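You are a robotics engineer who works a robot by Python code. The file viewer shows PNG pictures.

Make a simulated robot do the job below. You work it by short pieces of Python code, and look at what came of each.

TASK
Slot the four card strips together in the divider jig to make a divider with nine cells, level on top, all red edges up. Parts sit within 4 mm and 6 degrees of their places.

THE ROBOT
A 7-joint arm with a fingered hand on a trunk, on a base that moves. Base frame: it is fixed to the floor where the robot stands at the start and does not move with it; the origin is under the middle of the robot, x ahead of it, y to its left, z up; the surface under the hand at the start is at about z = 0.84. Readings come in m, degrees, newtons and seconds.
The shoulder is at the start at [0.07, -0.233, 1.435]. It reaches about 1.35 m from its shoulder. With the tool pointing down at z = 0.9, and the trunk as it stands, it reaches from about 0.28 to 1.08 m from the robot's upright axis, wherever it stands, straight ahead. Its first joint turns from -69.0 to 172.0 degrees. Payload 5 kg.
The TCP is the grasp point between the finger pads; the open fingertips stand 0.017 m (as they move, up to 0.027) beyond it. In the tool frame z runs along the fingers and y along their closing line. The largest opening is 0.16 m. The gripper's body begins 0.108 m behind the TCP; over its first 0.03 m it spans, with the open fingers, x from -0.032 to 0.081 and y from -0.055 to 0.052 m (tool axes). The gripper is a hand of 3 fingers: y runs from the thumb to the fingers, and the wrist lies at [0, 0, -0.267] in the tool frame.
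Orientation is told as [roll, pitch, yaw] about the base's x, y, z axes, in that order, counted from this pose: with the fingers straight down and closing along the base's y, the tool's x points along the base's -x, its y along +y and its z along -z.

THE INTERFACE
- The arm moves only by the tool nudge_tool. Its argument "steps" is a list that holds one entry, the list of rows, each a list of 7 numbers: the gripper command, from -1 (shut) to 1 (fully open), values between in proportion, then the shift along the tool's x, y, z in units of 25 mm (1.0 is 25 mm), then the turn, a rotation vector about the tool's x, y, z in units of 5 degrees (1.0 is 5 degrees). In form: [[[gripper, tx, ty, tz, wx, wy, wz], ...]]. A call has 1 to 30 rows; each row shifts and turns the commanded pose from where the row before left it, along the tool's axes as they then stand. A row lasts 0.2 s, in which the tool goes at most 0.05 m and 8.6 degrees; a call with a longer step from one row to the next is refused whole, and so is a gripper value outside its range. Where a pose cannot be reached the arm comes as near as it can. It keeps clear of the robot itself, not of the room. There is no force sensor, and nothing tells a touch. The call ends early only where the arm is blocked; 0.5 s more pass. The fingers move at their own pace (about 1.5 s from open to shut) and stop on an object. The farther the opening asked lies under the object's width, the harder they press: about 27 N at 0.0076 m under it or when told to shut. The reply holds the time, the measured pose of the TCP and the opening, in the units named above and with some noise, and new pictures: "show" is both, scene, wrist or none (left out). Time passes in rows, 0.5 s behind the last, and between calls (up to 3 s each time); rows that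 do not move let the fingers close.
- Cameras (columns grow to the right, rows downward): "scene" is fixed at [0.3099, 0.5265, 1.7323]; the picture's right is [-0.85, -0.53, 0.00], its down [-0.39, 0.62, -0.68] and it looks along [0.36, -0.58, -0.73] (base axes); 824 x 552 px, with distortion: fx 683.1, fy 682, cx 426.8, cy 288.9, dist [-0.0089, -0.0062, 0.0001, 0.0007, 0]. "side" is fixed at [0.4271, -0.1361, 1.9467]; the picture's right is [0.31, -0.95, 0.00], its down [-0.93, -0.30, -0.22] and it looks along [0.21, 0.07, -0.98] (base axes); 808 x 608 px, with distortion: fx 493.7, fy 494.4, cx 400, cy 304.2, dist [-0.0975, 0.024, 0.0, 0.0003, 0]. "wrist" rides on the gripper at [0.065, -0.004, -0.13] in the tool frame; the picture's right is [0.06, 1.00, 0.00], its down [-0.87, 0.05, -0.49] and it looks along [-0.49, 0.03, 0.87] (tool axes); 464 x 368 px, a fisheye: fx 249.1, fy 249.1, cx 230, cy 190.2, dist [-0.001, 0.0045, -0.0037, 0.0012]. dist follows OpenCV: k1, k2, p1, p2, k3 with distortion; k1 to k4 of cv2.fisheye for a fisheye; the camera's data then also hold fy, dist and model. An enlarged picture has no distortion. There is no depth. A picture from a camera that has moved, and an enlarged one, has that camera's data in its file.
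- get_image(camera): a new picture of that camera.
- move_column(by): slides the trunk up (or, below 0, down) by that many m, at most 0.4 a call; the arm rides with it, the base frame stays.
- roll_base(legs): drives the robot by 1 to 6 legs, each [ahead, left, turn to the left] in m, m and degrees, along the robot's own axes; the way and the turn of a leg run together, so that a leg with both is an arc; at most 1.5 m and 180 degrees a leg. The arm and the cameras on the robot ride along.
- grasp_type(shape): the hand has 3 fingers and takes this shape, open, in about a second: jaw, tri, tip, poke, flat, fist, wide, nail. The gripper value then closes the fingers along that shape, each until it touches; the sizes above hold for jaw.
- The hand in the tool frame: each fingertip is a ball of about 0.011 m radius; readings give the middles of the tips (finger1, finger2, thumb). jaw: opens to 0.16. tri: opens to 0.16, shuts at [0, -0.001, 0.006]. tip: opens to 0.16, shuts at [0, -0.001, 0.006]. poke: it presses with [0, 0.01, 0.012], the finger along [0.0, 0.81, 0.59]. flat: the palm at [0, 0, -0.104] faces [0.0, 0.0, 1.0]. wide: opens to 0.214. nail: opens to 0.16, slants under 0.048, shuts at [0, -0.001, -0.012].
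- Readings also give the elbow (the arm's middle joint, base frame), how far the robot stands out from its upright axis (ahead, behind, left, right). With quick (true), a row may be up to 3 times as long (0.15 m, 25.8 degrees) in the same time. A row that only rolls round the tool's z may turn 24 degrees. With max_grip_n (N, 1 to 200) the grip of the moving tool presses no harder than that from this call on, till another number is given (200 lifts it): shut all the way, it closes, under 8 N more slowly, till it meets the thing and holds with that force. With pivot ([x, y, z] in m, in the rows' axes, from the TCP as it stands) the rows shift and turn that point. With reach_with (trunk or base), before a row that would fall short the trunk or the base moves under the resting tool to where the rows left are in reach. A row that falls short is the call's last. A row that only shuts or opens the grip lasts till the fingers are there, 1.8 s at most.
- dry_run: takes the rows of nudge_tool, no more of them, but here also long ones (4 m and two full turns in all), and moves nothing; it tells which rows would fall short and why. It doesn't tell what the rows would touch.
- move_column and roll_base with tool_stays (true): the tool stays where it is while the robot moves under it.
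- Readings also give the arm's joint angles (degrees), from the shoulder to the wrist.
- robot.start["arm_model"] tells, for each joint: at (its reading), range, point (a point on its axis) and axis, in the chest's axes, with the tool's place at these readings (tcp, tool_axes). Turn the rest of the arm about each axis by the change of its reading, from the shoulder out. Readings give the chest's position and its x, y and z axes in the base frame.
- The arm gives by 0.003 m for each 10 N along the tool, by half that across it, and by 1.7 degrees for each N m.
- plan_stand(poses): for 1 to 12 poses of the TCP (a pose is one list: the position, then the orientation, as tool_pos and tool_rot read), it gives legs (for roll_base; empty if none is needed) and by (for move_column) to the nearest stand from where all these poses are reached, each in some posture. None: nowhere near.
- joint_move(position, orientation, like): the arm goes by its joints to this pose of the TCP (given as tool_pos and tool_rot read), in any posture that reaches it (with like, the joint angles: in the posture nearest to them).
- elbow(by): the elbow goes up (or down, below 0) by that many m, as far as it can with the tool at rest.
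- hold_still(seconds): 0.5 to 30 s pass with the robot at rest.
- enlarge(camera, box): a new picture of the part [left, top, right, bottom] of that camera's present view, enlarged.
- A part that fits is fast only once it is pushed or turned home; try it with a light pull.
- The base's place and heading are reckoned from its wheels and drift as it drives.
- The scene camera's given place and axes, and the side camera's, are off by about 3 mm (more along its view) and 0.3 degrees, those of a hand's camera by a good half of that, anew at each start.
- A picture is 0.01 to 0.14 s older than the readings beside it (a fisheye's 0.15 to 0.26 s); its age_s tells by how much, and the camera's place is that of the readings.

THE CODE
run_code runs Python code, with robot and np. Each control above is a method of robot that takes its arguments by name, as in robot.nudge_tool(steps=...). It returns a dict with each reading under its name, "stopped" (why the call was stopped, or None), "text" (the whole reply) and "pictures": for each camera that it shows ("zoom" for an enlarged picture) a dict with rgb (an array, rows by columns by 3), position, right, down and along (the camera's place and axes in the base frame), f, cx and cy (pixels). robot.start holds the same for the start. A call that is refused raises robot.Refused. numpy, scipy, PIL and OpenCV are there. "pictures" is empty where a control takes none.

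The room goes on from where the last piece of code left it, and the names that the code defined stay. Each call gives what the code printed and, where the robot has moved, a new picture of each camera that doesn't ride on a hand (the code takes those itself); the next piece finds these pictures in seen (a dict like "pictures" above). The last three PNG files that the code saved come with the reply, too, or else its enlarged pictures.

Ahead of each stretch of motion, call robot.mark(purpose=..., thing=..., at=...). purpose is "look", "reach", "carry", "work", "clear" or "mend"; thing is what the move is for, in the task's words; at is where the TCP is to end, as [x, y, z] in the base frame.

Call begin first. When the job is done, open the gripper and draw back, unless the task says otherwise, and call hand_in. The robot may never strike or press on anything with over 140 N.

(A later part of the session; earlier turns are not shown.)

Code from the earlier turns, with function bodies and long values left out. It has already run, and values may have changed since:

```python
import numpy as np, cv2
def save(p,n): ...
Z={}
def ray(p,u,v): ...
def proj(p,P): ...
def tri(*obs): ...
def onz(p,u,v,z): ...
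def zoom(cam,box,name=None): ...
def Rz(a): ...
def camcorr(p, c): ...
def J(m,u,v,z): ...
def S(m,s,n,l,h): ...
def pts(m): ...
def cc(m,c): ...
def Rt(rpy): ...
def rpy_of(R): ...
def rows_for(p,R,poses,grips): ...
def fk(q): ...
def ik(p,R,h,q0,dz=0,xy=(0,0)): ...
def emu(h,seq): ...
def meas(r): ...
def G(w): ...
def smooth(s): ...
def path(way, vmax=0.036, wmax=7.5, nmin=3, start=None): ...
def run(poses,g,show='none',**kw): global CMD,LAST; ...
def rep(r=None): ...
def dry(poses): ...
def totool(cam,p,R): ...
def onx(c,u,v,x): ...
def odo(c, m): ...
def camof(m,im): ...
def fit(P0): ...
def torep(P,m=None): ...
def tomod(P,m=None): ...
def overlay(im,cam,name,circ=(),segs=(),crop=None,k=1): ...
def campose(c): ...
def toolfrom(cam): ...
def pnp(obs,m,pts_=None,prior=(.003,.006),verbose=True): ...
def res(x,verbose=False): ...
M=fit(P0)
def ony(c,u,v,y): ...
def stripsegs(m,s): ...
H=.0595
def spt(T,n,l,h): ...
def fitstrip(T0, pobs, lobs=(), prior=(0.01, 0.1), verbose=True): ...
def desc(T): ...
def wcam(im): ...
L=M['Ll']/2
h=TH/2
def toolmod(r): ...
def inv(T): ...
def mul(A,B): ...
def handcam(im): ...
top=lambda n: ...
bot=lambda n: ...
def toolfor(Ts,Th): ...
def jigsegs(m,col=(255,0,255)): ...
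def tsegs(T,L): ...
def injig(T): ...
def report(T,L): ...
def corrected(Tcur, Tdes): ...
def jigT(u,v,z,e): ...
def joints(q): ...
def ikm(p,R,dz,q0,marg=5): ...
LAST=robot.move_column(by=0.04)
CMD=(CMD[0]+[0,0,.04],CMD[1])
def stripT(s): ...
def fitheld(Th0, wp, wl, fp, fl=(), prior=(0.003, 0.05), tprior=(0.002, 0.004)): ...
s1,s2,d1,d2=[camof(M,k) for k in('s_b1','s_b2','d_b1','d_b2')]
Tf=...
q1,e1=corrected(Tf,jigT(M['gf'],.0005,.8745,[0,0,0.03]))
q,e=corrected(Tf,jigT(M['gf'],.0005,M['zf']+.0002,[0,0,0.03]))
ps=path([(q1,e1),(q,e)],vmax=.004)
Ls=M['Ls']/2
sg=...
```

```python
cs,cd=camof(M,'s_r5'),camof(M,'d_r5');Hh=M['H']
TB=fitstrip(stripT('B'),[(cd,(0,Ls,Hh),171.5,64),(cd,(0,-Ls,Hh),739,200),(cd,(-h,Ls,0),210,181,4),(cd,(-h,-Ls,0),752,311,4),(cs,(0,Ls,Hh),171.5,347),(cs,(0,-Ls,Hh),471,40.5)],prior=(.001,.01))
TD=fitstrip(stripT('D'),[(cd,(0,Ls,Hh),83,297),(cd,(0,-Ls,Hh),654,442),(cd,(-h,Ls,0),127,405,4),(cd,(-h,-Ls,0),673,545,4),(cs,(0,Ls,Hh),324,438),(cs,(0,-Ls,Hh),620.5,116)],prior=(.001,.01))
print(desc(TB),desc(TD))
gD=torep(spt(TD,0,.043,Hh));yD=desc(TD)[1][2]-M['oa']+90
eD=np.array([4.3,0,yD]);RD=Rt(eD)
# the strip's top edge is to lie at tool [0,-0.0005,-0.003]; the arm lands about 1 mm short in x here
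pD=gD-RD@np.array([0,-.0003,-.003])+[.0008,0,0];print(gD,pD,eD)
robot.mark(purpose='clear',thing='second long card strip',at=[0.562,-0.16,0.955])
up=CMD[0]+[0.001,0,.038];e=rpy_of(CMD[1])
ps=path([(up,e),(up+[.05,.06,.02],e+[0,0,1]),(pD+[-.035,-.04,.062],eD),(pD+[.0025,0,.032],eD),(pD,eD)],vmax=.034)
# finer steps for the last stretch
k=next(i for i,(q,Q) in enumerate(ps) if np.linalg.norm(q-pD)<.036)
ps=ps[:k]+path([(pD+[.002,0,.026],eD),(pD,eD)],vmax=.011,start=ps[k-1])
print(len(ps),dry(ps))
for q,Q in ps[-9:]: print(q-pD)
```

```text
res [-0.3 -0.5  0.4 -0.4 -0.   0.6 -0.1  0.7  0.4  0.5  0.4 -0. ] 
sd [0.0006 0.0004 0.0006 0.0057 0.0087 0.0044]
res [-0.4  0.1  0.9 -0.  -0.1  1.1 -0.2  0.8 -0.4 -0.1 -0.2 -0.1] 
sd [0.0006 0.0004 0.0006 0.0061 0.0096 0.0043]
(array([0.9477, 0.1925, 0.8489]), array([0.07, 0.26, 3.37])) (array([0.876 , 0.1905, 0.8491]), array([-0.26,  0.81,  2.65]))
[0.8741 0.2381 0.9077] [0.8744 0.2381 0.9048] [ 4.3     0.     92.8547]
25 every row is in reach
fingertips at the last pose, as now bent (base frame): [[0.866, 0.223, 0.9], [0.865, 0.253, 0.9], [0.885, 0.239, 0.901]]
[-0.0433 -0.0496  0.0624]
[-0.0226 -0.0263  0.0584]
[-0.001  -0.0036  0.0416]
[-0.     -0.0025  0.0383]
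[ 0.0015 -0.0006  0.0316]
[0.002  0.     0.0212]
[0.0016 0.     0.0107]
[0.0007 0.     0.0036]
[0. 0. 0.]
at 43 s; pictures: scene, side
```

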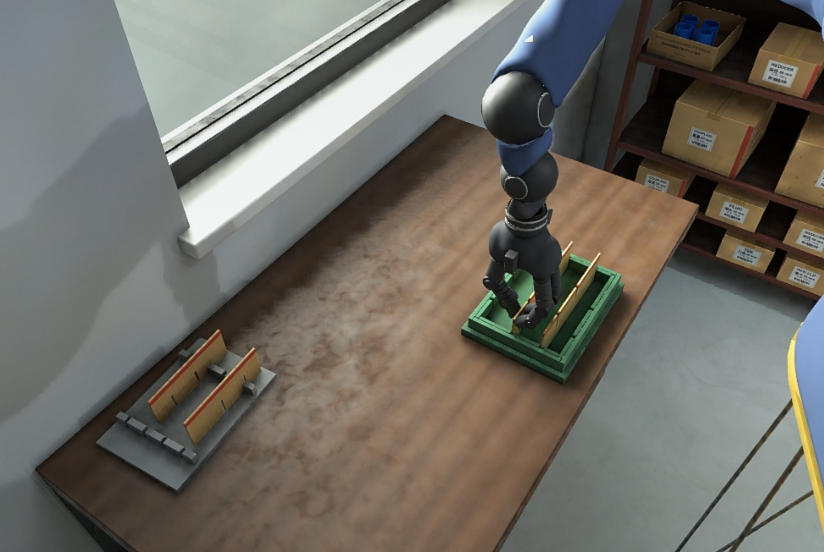

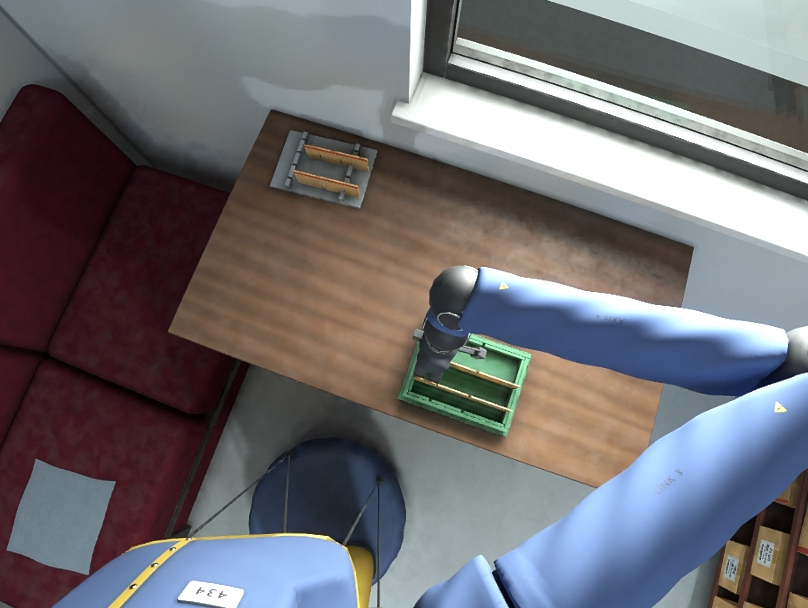

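```python
e=rpy_of(CMD[1]);ps=path([(CMD[0]+[0,0,.036],e)],vmax=.015)
r=run([CMD]*2+ps,G(.012))
robot.mark(purpose='reach',thing='first short card strip',at=[float(x) for x in pD])
ps=path([(CMD[0]+[.05,.06,.016],e+[0,0,1]),(pD+[-.035,-.04,.060],eD),(pD+[0,0,.036],eD)],vmax=.036)
ps=ps[:-1]+path([(pD+[0,0,.028],eD),(pD,eD)],vmax=.011,start=ps[-2])
r=run(ps+[ps[-1]]*2,G(.017),show='wrist');save(r['pictures']['wrist'],'w9.png')
zoom('wrist',[150,60,330,240],'v_f1')
```

```text
t 45.6 pos [0.5616, -0.1601, 0.9499] rot [3.8, -0.2, 88.6] w 0.0112 | cmd [ 0.5616 -0.1602  0.9498] [ 3.94 -0.46 88.73]
 tips [[0.0154, 0.0155, 0.0061], [-0.0152, 0.0161, 0.0062], [-0.0007, -0.0178, 0.0048]] q [99.2, 66.1, -123.2, 135.0, -69.4, -11.0, -1.1] chest [0.007, -0.0048, 1.4445]
t 50.4 pos [0.8738, 0.2383, 0.9062] rot [4.1, 0.4, 92.6] w 0.0165 | cmd [0.8744 0.2381 0.9048] [ 4.3   0.   92.85]
 tips [[0.0147, 0.0194, 0.0066], [-0.0147, 0.0188, 0.0059], [-0.0003, -0.0211, 0.0049]] q [92.9, 17.4, -118.7, 70.2, -66.0, 15.2, -15.8] chest [0.0086, -0.0002, 1.4315]
at 50 s; pictures: scene, side, w9.png, v_f1.png
```

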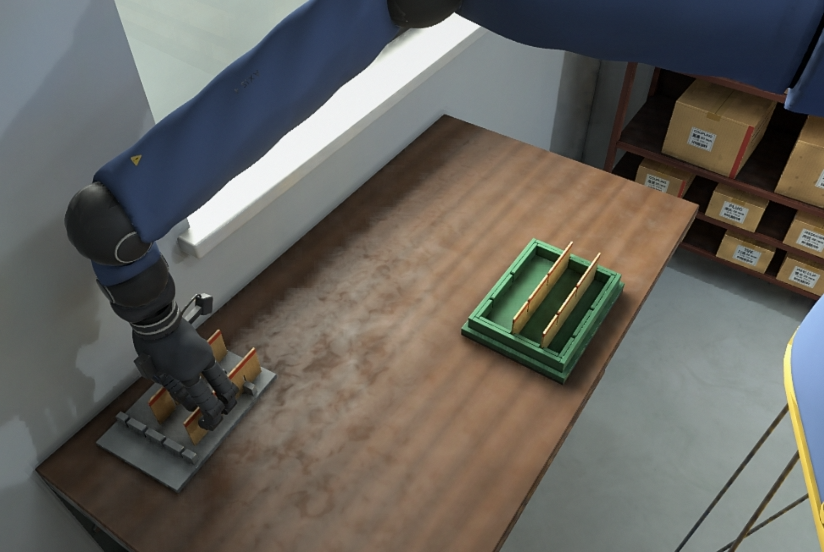

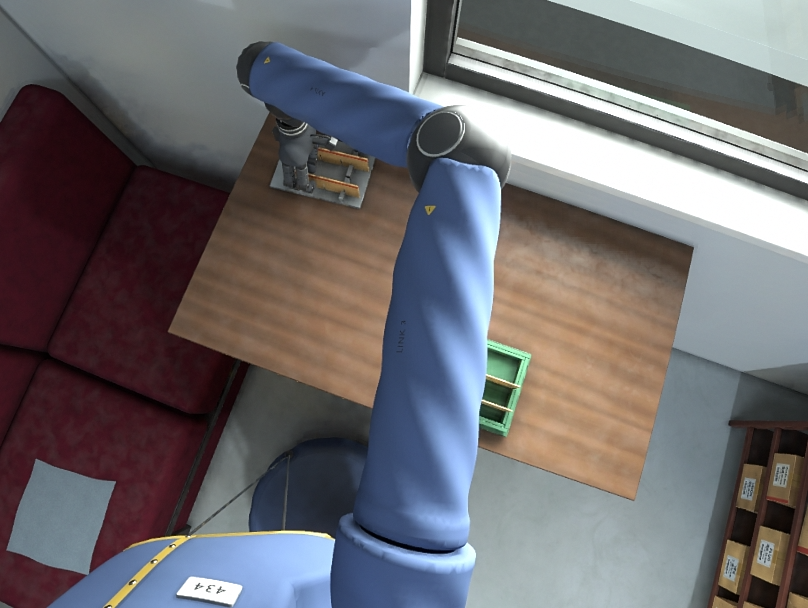

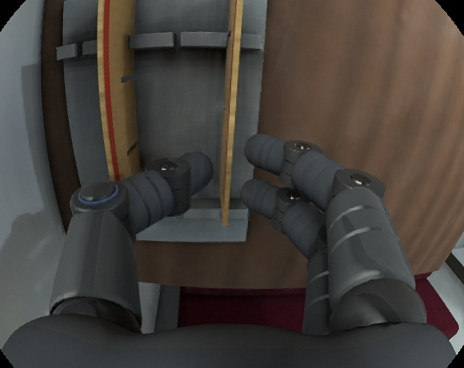

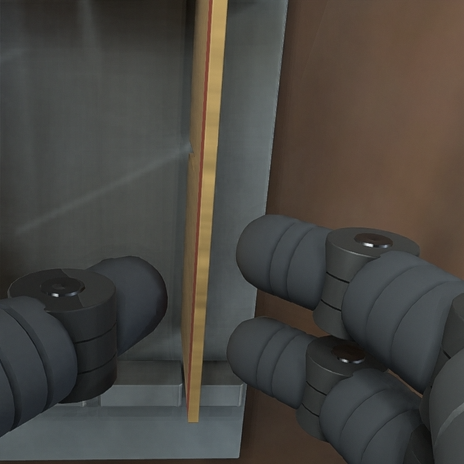

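```python
c=handcam('v_f1');print('end',onz(c,193,421,-.002),onz(c,219,5,-.002))
r=run([CMD]*3,-1)
robot.mark(purpose='carry',thing='first short card strip',at=[0.593,-0.258,0.917])
a=CMD[0];e=rpy_of(CMD[1])
ps=path([(a+[0,0,.032],e),(a+[-.012,-.008,.085],e)],vmax=.016)
r=run(ps+[ps[-1]],-1,show='wrist')
zoom('wrist',[200,0,280,90],'v_f2');zoom('wrist',[195,120,265,235],'v_f3');zoom('scene',[135,280,295,430],'s_f1')
```

```text
end [-0.0345 -0.0007 -0.002 ] [ 0.0697 -0.0012 -0.002 ]
t 51.9 pos [0.874, 0.2383, 0.9057] rot [4.1, 0.4, 92.6] w 0.0 | cmd [0.8744 0.2381 0.9048] [ 4.3   0.   92.85]
 tips [[0.0147, 0.0106, 0.006], [-0.0148, 0.0099, 0.0065], [0.0005, -0.0092, 0.0039]] q [92.9, 17.4, -118.7, 70.2, -65.9, 15.2, -15.9] chest [0.0087, -0.0002, 1.4315]
t 53.9 pos [0.8613, 0.2296, 0.9904] rot [4.1, 0.4, 92.6] w 0.0 | cmd [0.8624 0.2301 0.9898] [ 4.3   0.   92.85]
 tips [[0.0147, 0.0106, 0.006], [-0.0148, 0.0099, 0.0065], [0.0005, -0.0092, 0.0039]] q [98.2, 20.2, -115.8, 76.5, -70.7, 16.3, -13.7] chest [0.0085, -0.0003, 1.4315]
at 54 s; pictures: scene, side, v_f2.png, v_f3.png, s_f1.png
```

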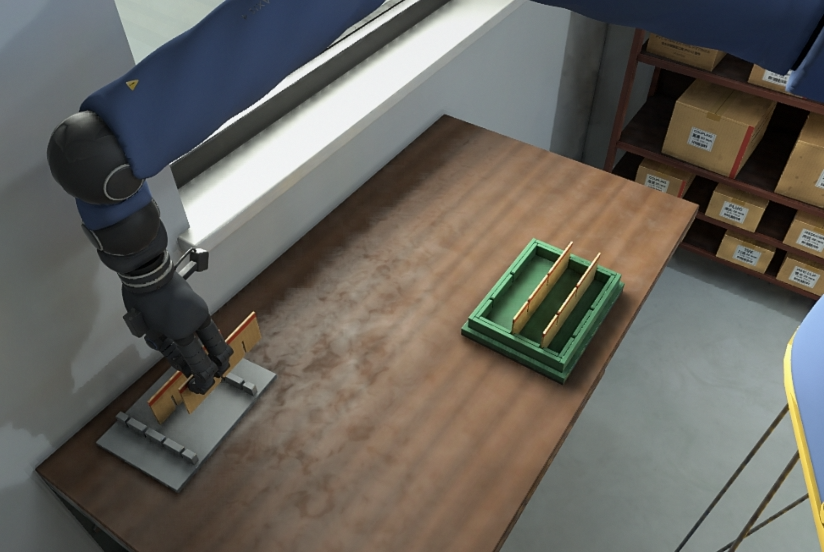

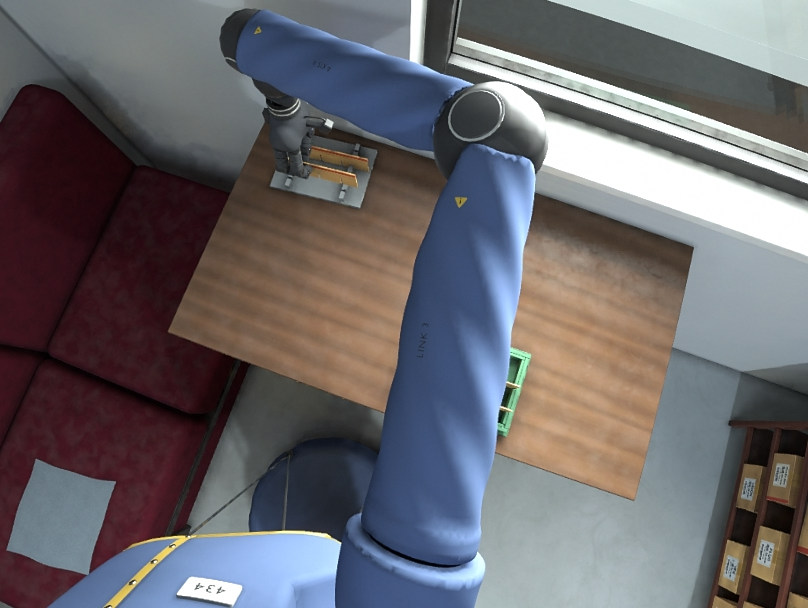

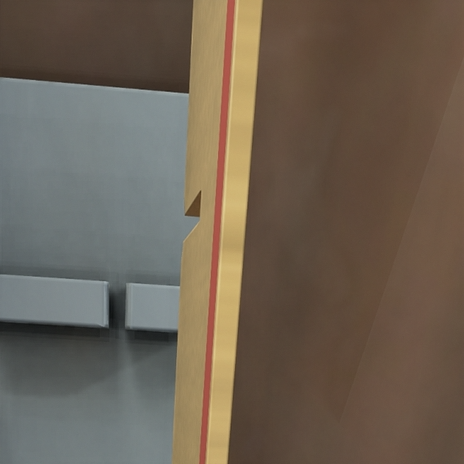

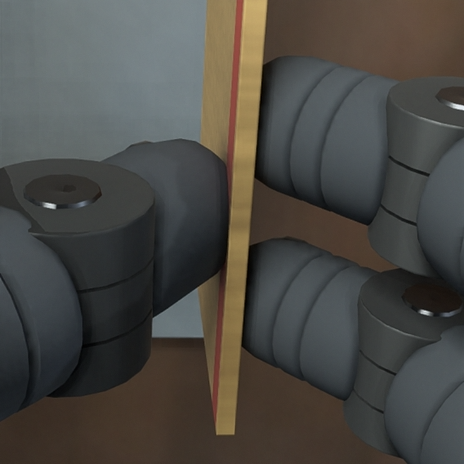

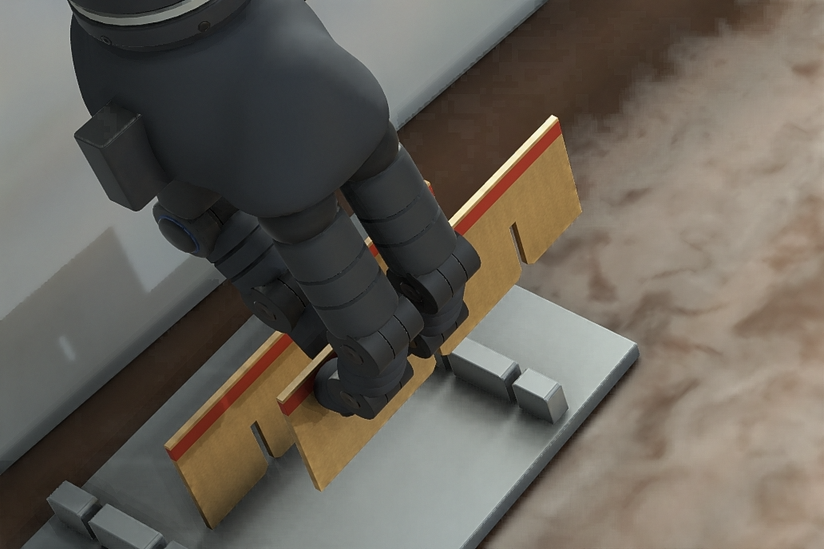

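```python
c2,c3,cs=handcam('v_f2'),handcam('v_f3'),camof(M,'s_f1')
Th0=mul(inv((tomod(pD),Rz(M['oa'])@RD)),TD)
ThD,TDw=fitheld(Th0,[(c3,(0,Ls,H),225.5,435,1.5),(c3,(h,Ls,0),199,292,4)],[(c2,*top(h),237,10),(c2,*top(-h),262,10),(c2,*top(h),208,455),(c2,*top(-h),229,455),(c2,*bot(h),192,10),(c2,*bot(h),173,455),(c3,*top(0),256.5,10)],
  [(cs,(0,-Ls,H),555,117),(cs,(-h,-Ls,0),582,212,2),(cs,(0,Ls,H),280,400),(cs,(-h,Ls,0),320,491,2)],prior=(.002,.02))
print([spt(ThD,0,l,z) for l in (Ls,-Ls) for z in (H,0)])
ZL=M['zf']+H
hv,he=toolfor(jigT(0,M['gr'],ZL+.008,[0,0,-90]),ThD);print(hv,he)
ps=path([([.80,.13,1.003],[4.3,0,72]),(hv+[.02,.045,.018],he+[0,0,7]),(hv,he)],vmax=.034)
d=dry(ps);print(len(ps),d)
if 'every row' in d:
    r=run(ps+[ps[-1]]*3,-1,show='wrist');save(r['pictures']['wrist'],'w10.png')
    zoom('scene',[495,235,615,325],'s_g1');zoom('side',[440,375,500,425],'d_g1')
```

```text
res [ 0.7  0.3 -0.9 -6.5 -0.5  0.3 -0.3 -0.1  0.6 -0.4 -0.   0.2 -0.1 -0.
  0.1 -0.6 -0.2  0.6  0.3] tool corr [ 0.0001  0.0004 -0.0005  0.0006 -0.0002 -0.0005]
[array([-0.0356,  0.0015, -0.0034]), array([-0.0363, -0.0041,  0.0558]), array([ 0.1199,  0.0008, -0.0018]), array([ 0.1192, -0.0048,  0.0575])]
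[ 0.5923 -0.2588  0.9836] [ 5.3735  0.6347 -1.5354]
18 every row is in reach
fingertips at the last pose, as now bent (base frame): [[0.577, -0.247, 0.98], [0.607, -0.248, 0.98], [0.591, -0.267, 0.981]]
t 58.2 pos [0.5905, -0.2584, 0.9857] rot [5.1, 0.7, -1.8] w 0.0 | cmd [ 0.5923 -0.2588  0.9836] [ 5.37  0.63 -1.54]
 tips [[0.0147, 0.0106, 0.006], [-0.0148, 0.0099, 0.0065], [0.0005, -0.0092, 0.0039]] q [96.1, 85.3, -111.0, 134.6, -74.4, -8.2, 71.5] chest [0.0069, -0.0068, 1.4384]
at 58 s; pictures: scene, side, w10.png, s_g1.png, d_g1.png
```

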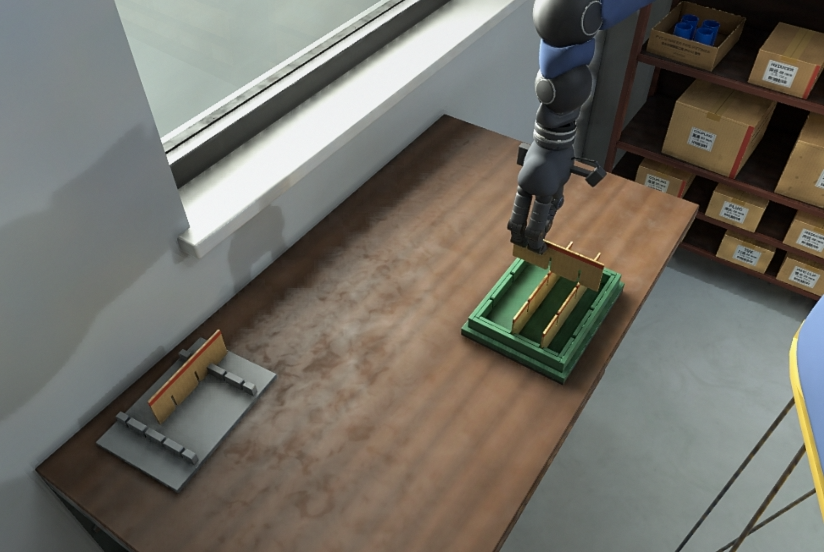

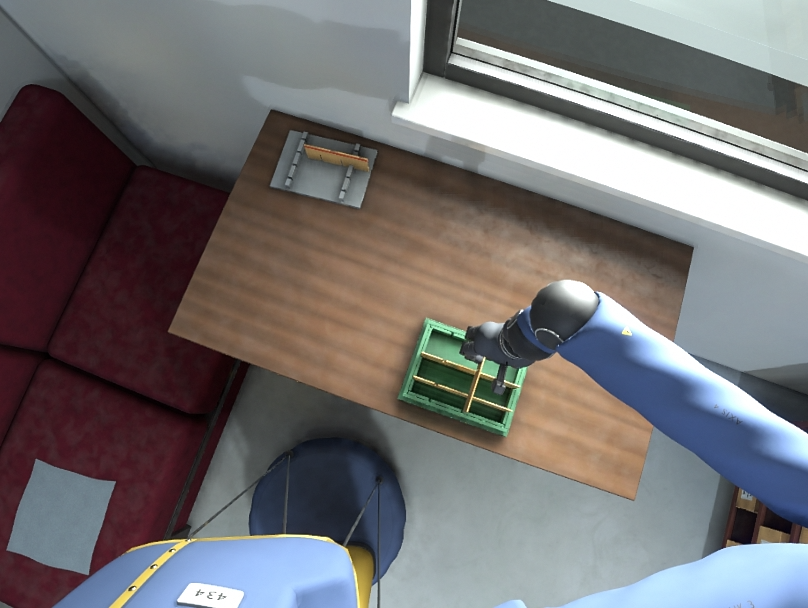

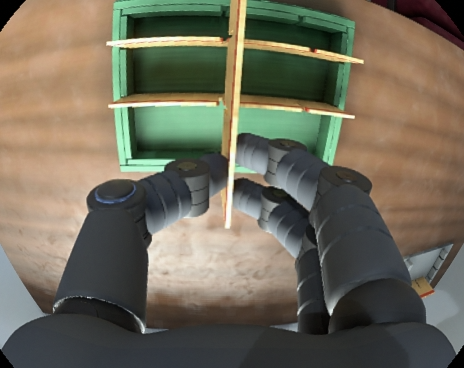

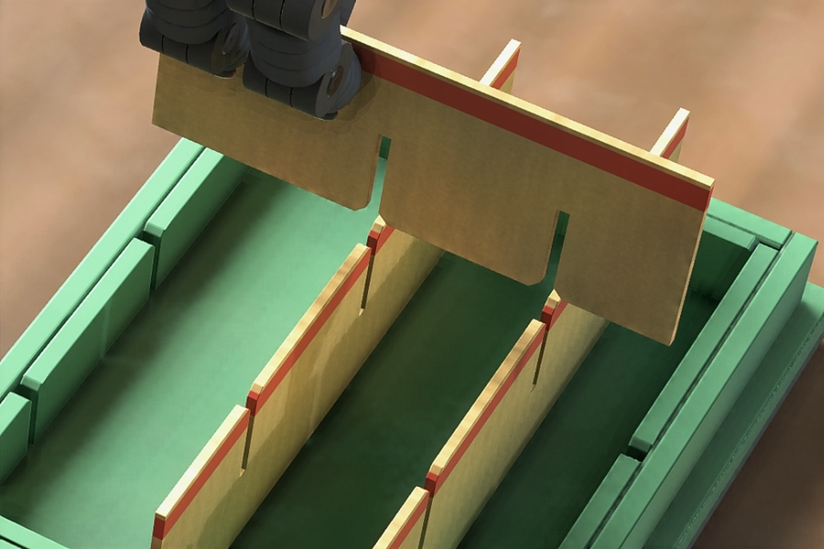

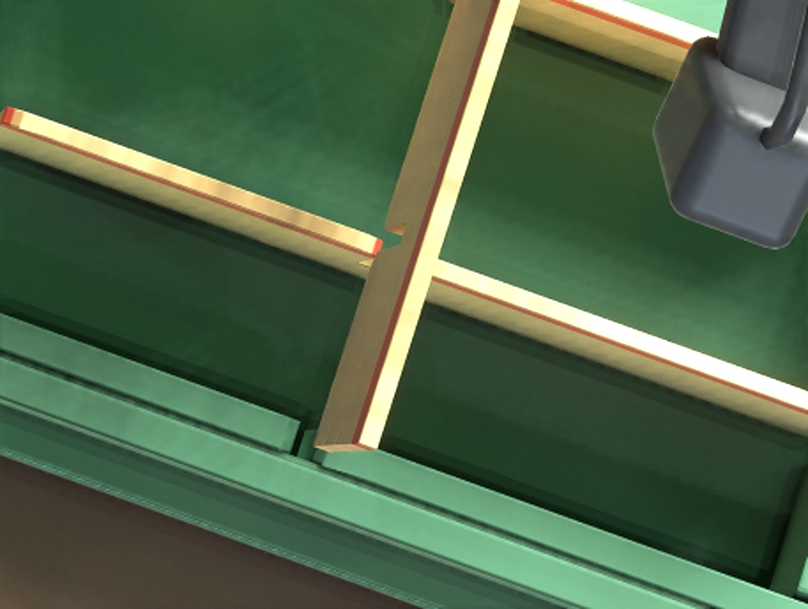

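```python
s1,d1=camof(M,'s_g1'),camof(M,'d_g1')
Tk=mul(toolmod(LAST),ThD);report(Tk,Ls)
SD=.0303
Tf=fitstrip(Tk,[(s1,(h,-Ls,H),714,181),(s1,(-h,-Ls,H),711,189),(s1,(-h,-Ls,0),670,345),(s1,(-h,Ls,0),153,123),(s1,(-h,M['gf'],SD),386,137),(s1,(-h,M['gn'],SD),564,213),
 (d1,(-h,-Ls,H),360,445),(d1,(h,-Ls,H),378,450),(d1,(-h,-Ls,0),315,445)],[(s1,*top(h),345,27),(d1,*top(h),520,3),(d1,*bot(-h),454,3)],prior=(.005,.01))
report(Tf,Ls)
zoom('wrist',[195,0,275,115],'v_g1')
sg=jigsegs(M)+tsegs(Tf,Ls)
for u in (M['gf'],M['gn']):
    sg+=[(J(M,u+n,-.05,ZL),J(M,u+n,.02,ZL),(255,0,0)) for n in(-h,h)]+[(J(M,u-.004,M['gr'],ZL),J(M,u+.004,M['gr'],ZL),(255,0,0))]
overlay(Z['s_g1']['rgb'],s1,'ov1.png',[],sg,crop=(120,60,760,500),k=2)
overlay(Z['d_g1']['rgb'],d1,'ov2.png',[],sg,crop=(230,150,560,520),k=3)
```

```text
jig frame (array([-0.0018, -0.0138,  0.9294]), array([ -0.07,  -0.27, -90.26]))
 end 1 bottom [ 75.9302 -14.1452 929.2963] top [ 76.0004 -13.8617 988.7955]
 end -1 bottom [-79.6004 -13.4351 929.4764] top [-79.5302 -13.1517 988.9757]
 grooves u -41.79257437351711 10.201944263009404 v 57.61227155624616 -14.10249773553671 inner half 78.3292564680233 108.14372194880953 zt 883.5047054007721 zf 859.7539876578484
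res [ 1.8 -0.1  0.7 -0.8  0.1  1.1 -1.1 -0.3 -1.   0.4 -0.4  0.2 -0.1 -0.9
 -0.1  0.1 -0.3  0.6 -0.1  0.  -1.4] 
sd [0.0002 0.0003 0.0003 0.0032 0.004  0.0031]
jig frame (array([-0.0001, -0.0117,  0.9296]), array([  0.08,  -0.25, -90.03]))
 end 1 bottom [ 77.6428 -11.7728 929.6935] top [ 77.5626 -11.5107 989.1929]
 end -1 bottom [-77.8894 -11.6833 929.4836] top [-77.9695 -11.4212 988.983 ]
 grooves u -41.79257437351711 10.201944263009404 v 57.61227155624616 -14.10249773553671 inner half 78.3292564680233 108.14372194880953 zt 883.5047054007721 zf 859.7539876578484
at 58 s; pictures: v_g1.png, ov1.png, ov2.png
```

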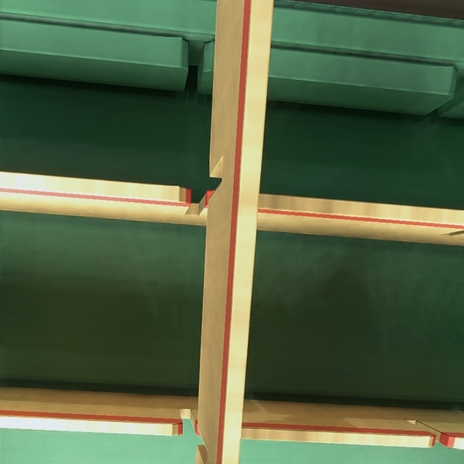

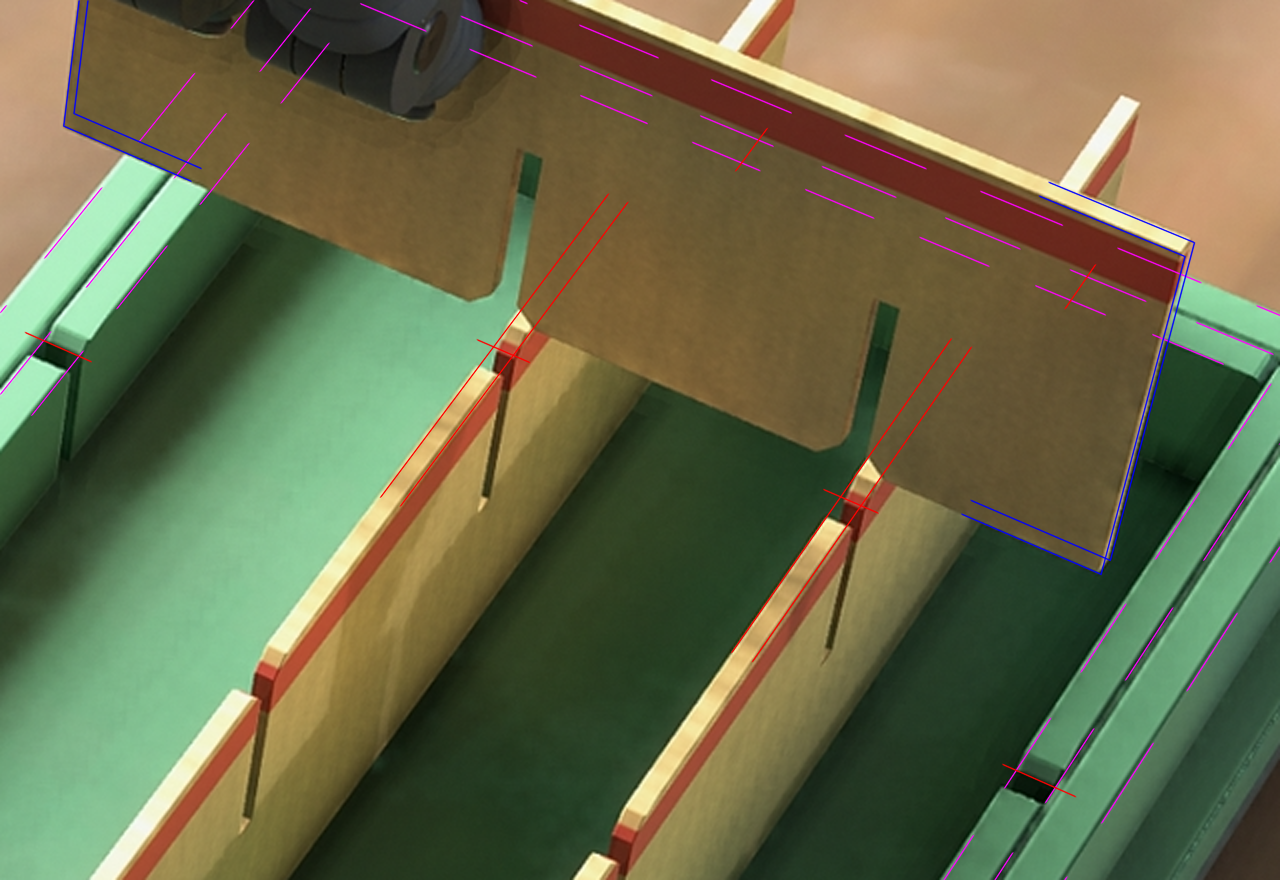

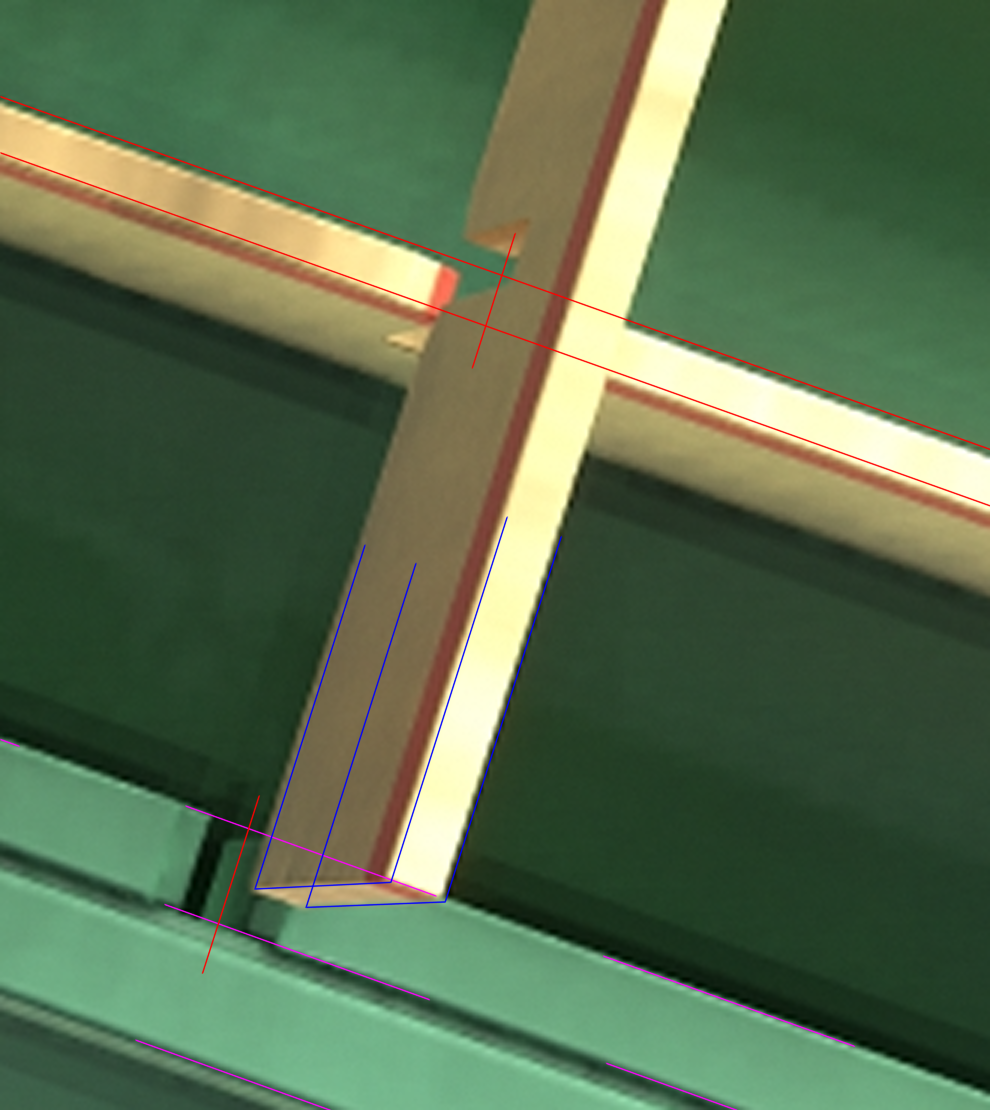

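```python
q1,e1=corrected(Tf,jigT(-.0001,M['gr'],ZL+.003,[0,0,-90]));q,e=corrected(Tf,jigT(-.0001,M['gr'],ZL-.024,[0,0,-90]));print(q-CMD[0],e-rpy_of(CMD[1]))
ps=path([(q1,e1),(q,e)],vmax=.005)
r=run(ps+[ps[-1]]*2,-1)
zoom('scene',[495,235,615,325],'s_g1');zoom('side',[440,375,500,425],'d_g1');zoom('wrist',[195,0,275,135],'v_g1')
```

```text
[ 0.     -0.0026 -0.0344] [0.2522 0.0781 0.0361]
t 60.7 pos [0.5916, -0.261, 0.9506] rot [5.4, 0.3, -1.6] w 0.0 | cmd [ 0.5923 -0.2614  0.9492] [ 5.63  0.71 -1.5 ]
 tips [[0.0147, 0.0106, 0.006], [-0.0148, 0.0099, 0.0065], [0.0005, -0.0092, 0.0039]] q [92.4, 85.1, -112.5, 132.7, -69.9, -11.5, 68.7] chest [0.0067, -0.007, 1.4384]
at 61 s; pictures: scene, side, s_g1.png, d_g1.png, v_g1.png
```

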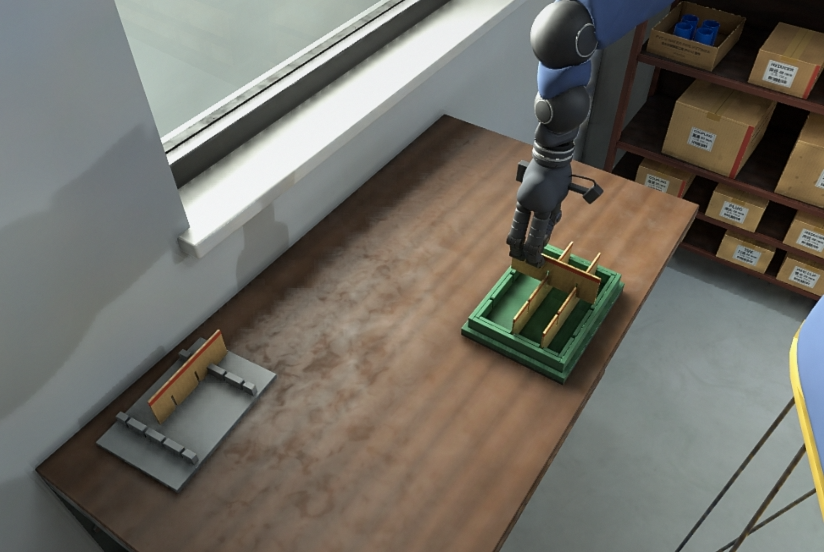

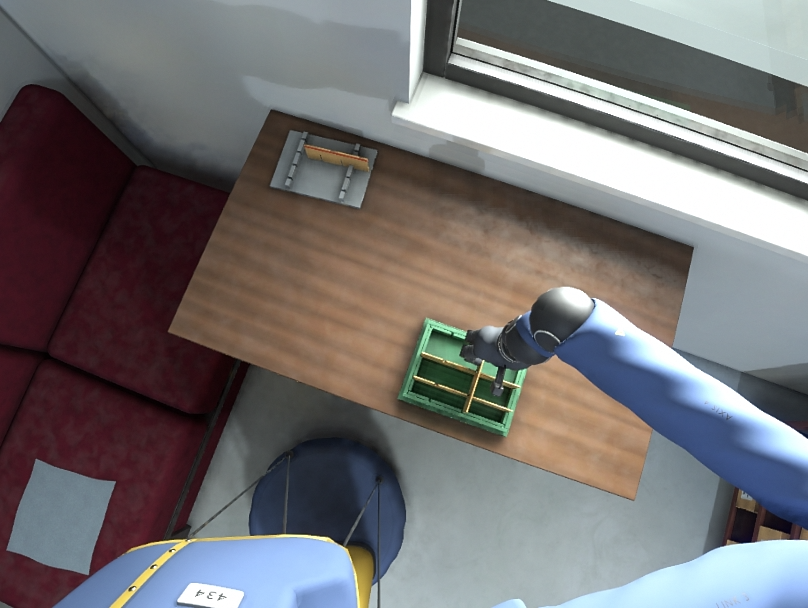

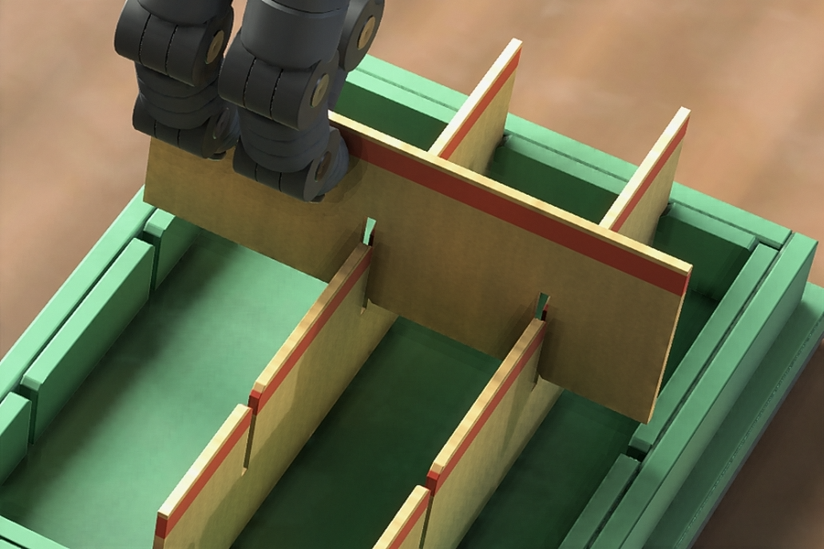

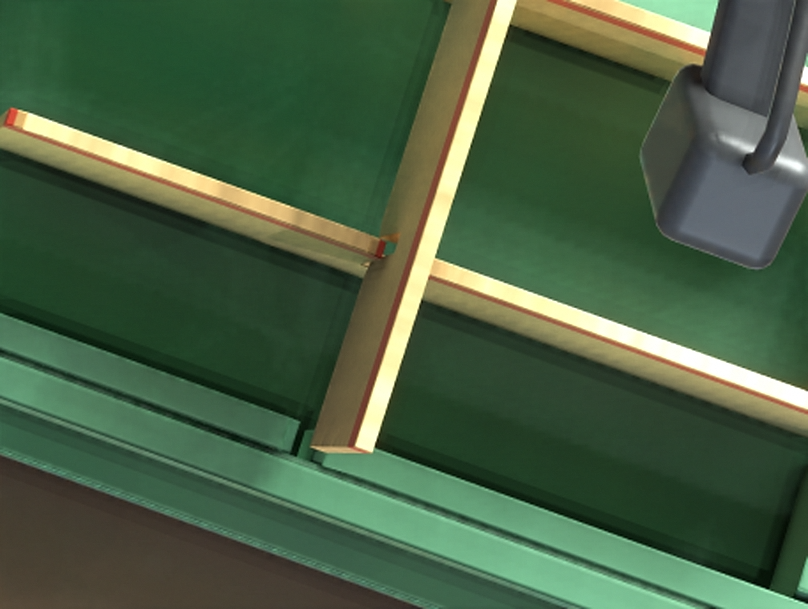

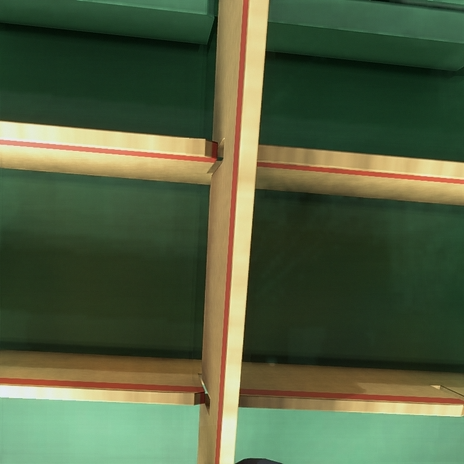

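```python
Ls=.0775
Tf=fitstrip(jigT(0,M['gr'],ZL-.024,[0,0,-90]),[(s1,(h,-Ls,H),692,266),(s1,(-h,-Ls,H),688,274),(s1,(-h,-Ls,0),648,423),(s1,(-h,Ls,0),143,200),(s1,(-h,M['gf'],SD),371.5,219),(s1,(-h,M['gn'],SD),545,294),
 (d1,(-h,-Ls,H),355,448),(d1,(h,-Ls,H),372,453),(d1,(-h,-Ls,0),311,447)],[(s1,*top(h),331,111),(d1,*top(h),515,3),(d1,*bot(-h),451,3)],prior=(.005,.01))
report(Tf,Ls)
sg=jigsegs(M)+tsegs(Tf,Ls)
overlay(Z['s_g1']['rgb'],s1,'ov1.png',[],sg,crop=(90,130,290,300),k=4)
overlay(Z['d_g1']['rgb'],d1,'ov2.png',[],sg,crop=(240,370,440,520),k=4)
```

```text
res [ 1.3 -0.2  0.9 -0.9 -0.2  0.8  0.4  0.4 -0.5 -0.1  0.1  0.5 -0.2 -0.8
  0.2  0.1 -0.  -0.4 -0.   0.3 -0.6] 
sd [0.0002 0.0002 0.0003 0.0033 0.0037 0.0028]
jig frame (array([ 0.001 , -0.015 ,  0.8954]), array([  0.44,  -0.08, -89.9 ]))
 end 1 bottom [ 78.4488 -14.8664 895.9544] top [ 77.9875 -14.7794 955.4526]
 end -1 bottom [-76.5463 -15.1501 894.7533] top [-77.0075 -15.063  954.2515]
 grooves u -41.79257437351711 10.201944263009404 v 57.61227155624616 -14.10249773553671 inner half 78.3292564680233 108.14372194880953 zt 883.5047054007721 zf 859.7539876578484
at 61 s; pictures: ov1.png, ov2.png
```

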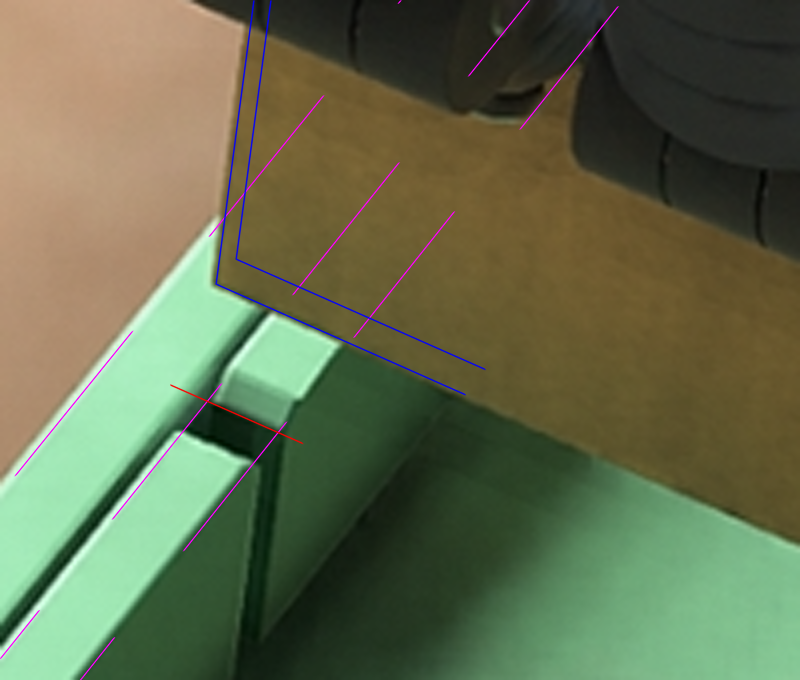

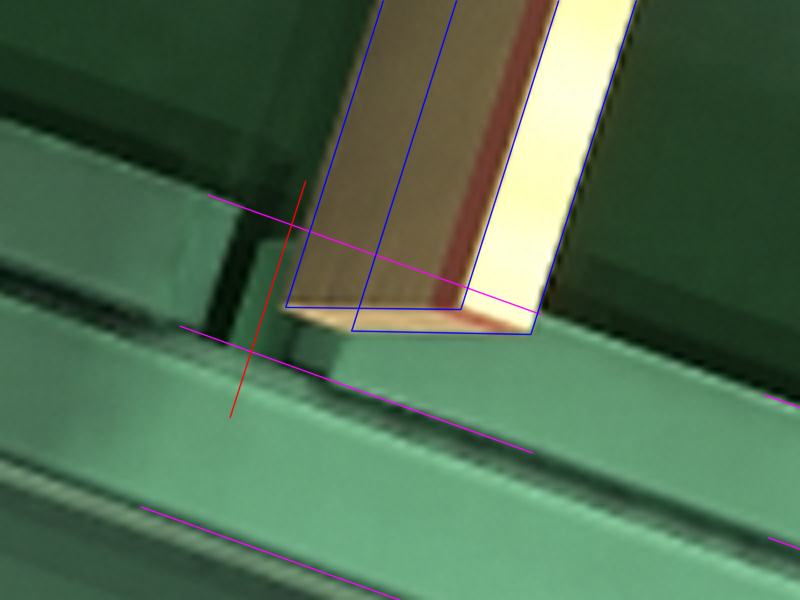

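```python
q1,e1=corrected(Tf,jigT(0,M['gr']-.0001,.8935,[0,0,-90]));q,e=corrected(Tf,jigT(0,M['gr']-.0001,M['zt']+.002,[0,0,-90]));print(q-CMD[0],e-rpy_of(CMD[1]))
ps=path([(q1,e1),(q,e)],vmax=.003)
r=run(ps+[ps[-1]]*2,-1)
zoom('scene',[495,235,615,325],'s_g1');zoom('side',[440,375,500,425],'d_g1')
```

```text
[-0.0005  0.0007 -0.0102] [ 0.0824  0.4444 -0.1032]
t 62.2 pos [0.5912, -0.2622, 0.9409] rot [5.5, 1.0, -1.6] w 0.0 | cmd [ 0.5918 -0.2608  0.939 ] [ 5.71  1.16 -1.6 ]
 tips [[0.0147, 0.0106, 0.006], [-0.0148, 0.0099, 0.0065], [0.0005, -0.0092, 0.0039]] q [91.4, 84.6, -112.9, 131.8, -68.9, -11.3, 68.1] chest [0.0068, -0.007, 1.4384]
at 62 s; pictures: scene, side, s_g1.png, d_g1.png
```

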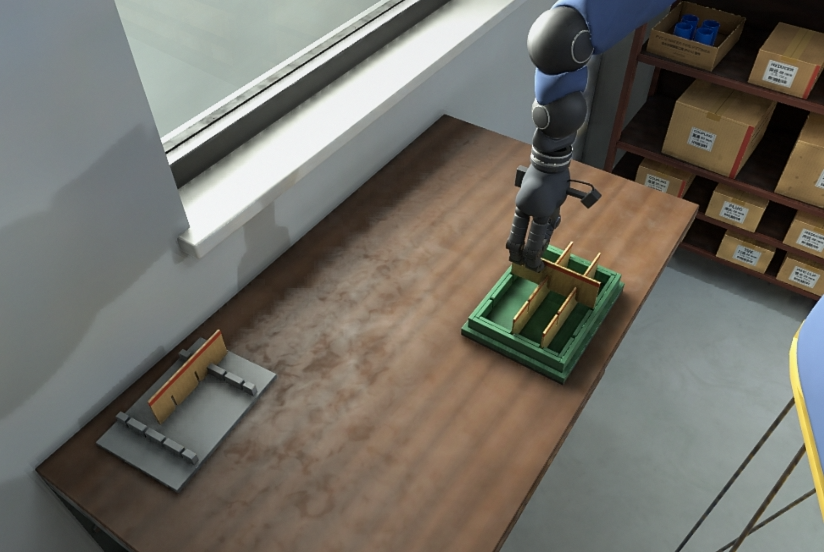

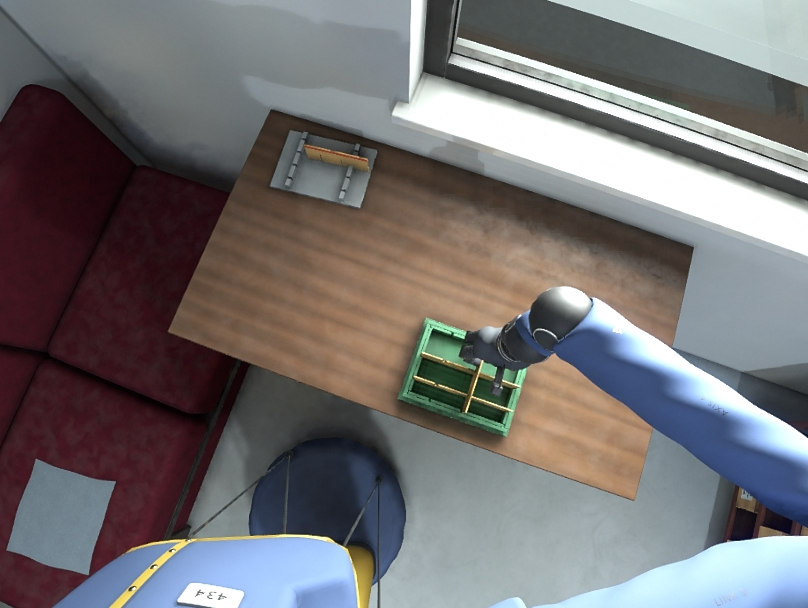

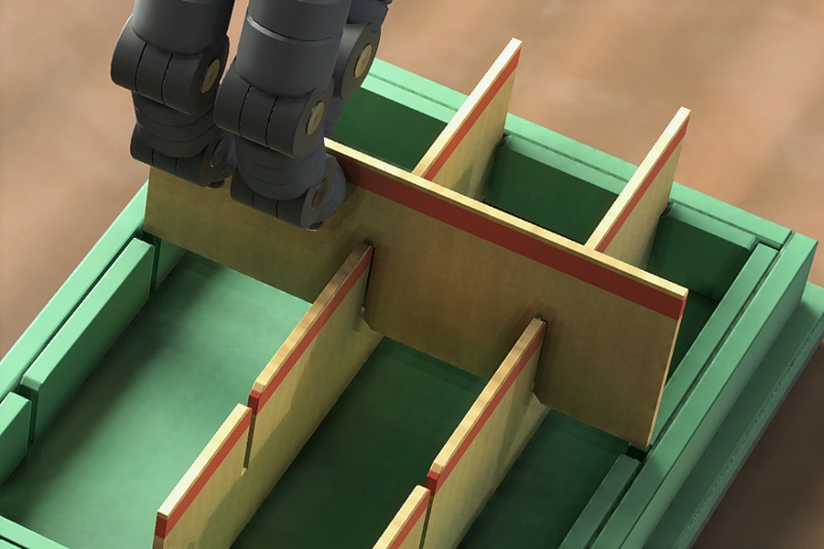

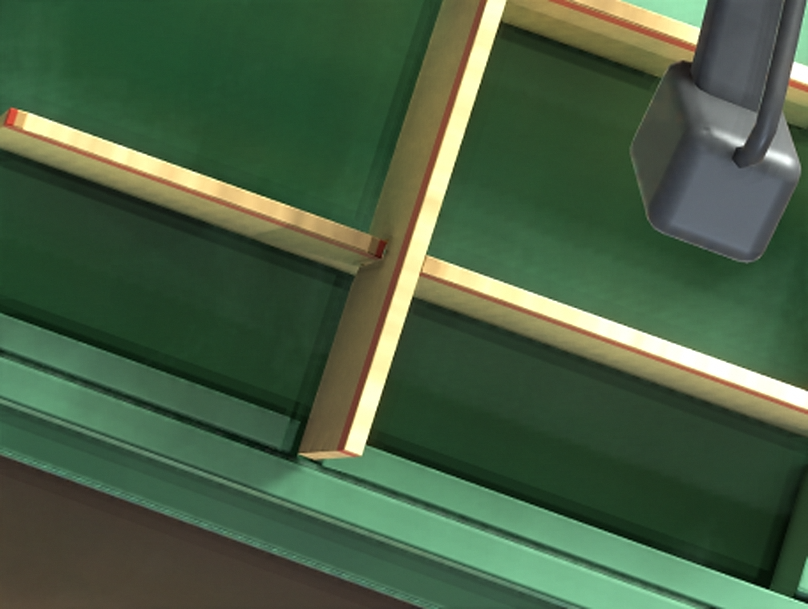

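```python
Tf=fitstrip(jigT(0,M['gr'],M['zt']+.002,[0,0,-90]),[(s1,(h,-Ls,H),688,289),(s1,(-h,-Ls,H),684,297),(s1,(-h,-Ls,0),645,449),(s1,(-h,Ls,0),143,230),
 (d1,(-h,-Ls,H),345,452),(d1,(h,-Ls,H),362,457),(d1,(-h,-Ls,0),300,453)],[(s1,*top(h),327,138),(d1,*top(h),507,3),(d1,*bot(-h),442,3)],prior=(.005,.01))
report(Tf,Ls)
sg=jigsegs(M)+tsegs(Tf,Ls)
overlay(Z['s_g1']['rgb'],s1,'ov1.png',[],sg,crop=(90,150,250,290),k=5)
overlay(Z['s_g1']['rgb'],s1,'ov3.png',[],sg,crop=(570,380,730,520),k=5)
overlay(Z['d_g1']['rgb'],d1,'ov2.png',[],sg,crop=(240,370,440,520),k=4)
```

```text
res [ 1.1  1.   0.7  0.2  0.4 -0.   0.3 -0.5  0.3 -1.1  0.6 -0.3 -0.4 -0.2
  0.1  0.7 -0.2] 
sd [0.0002 0.0002 0.0004 0.0033 0.0039 0.0029]
jig frame (array([-0.0003, -0.0145,  0.8857]), array([ -0.21,   0.26, -89.92]))
 end 1 bottom [ 77.1564 -14.407  885.3694] top [ 77.375  -14.6738 944.8684]
 end -1 bottom [-77.8424 -14.6138 885.9378] top [-77.6239 -14.8805 945.4368]
 grooves u -41.79257437351711 10.201944263009404 v 57.61227155624616 -14.10249773553671 inner half 78.3292564680233 108.14372194880953 zt 883.5047054007721 zf 859.7539876578484
at 62 s; pictures: ov1.png, ov3.png, ov2.png
```

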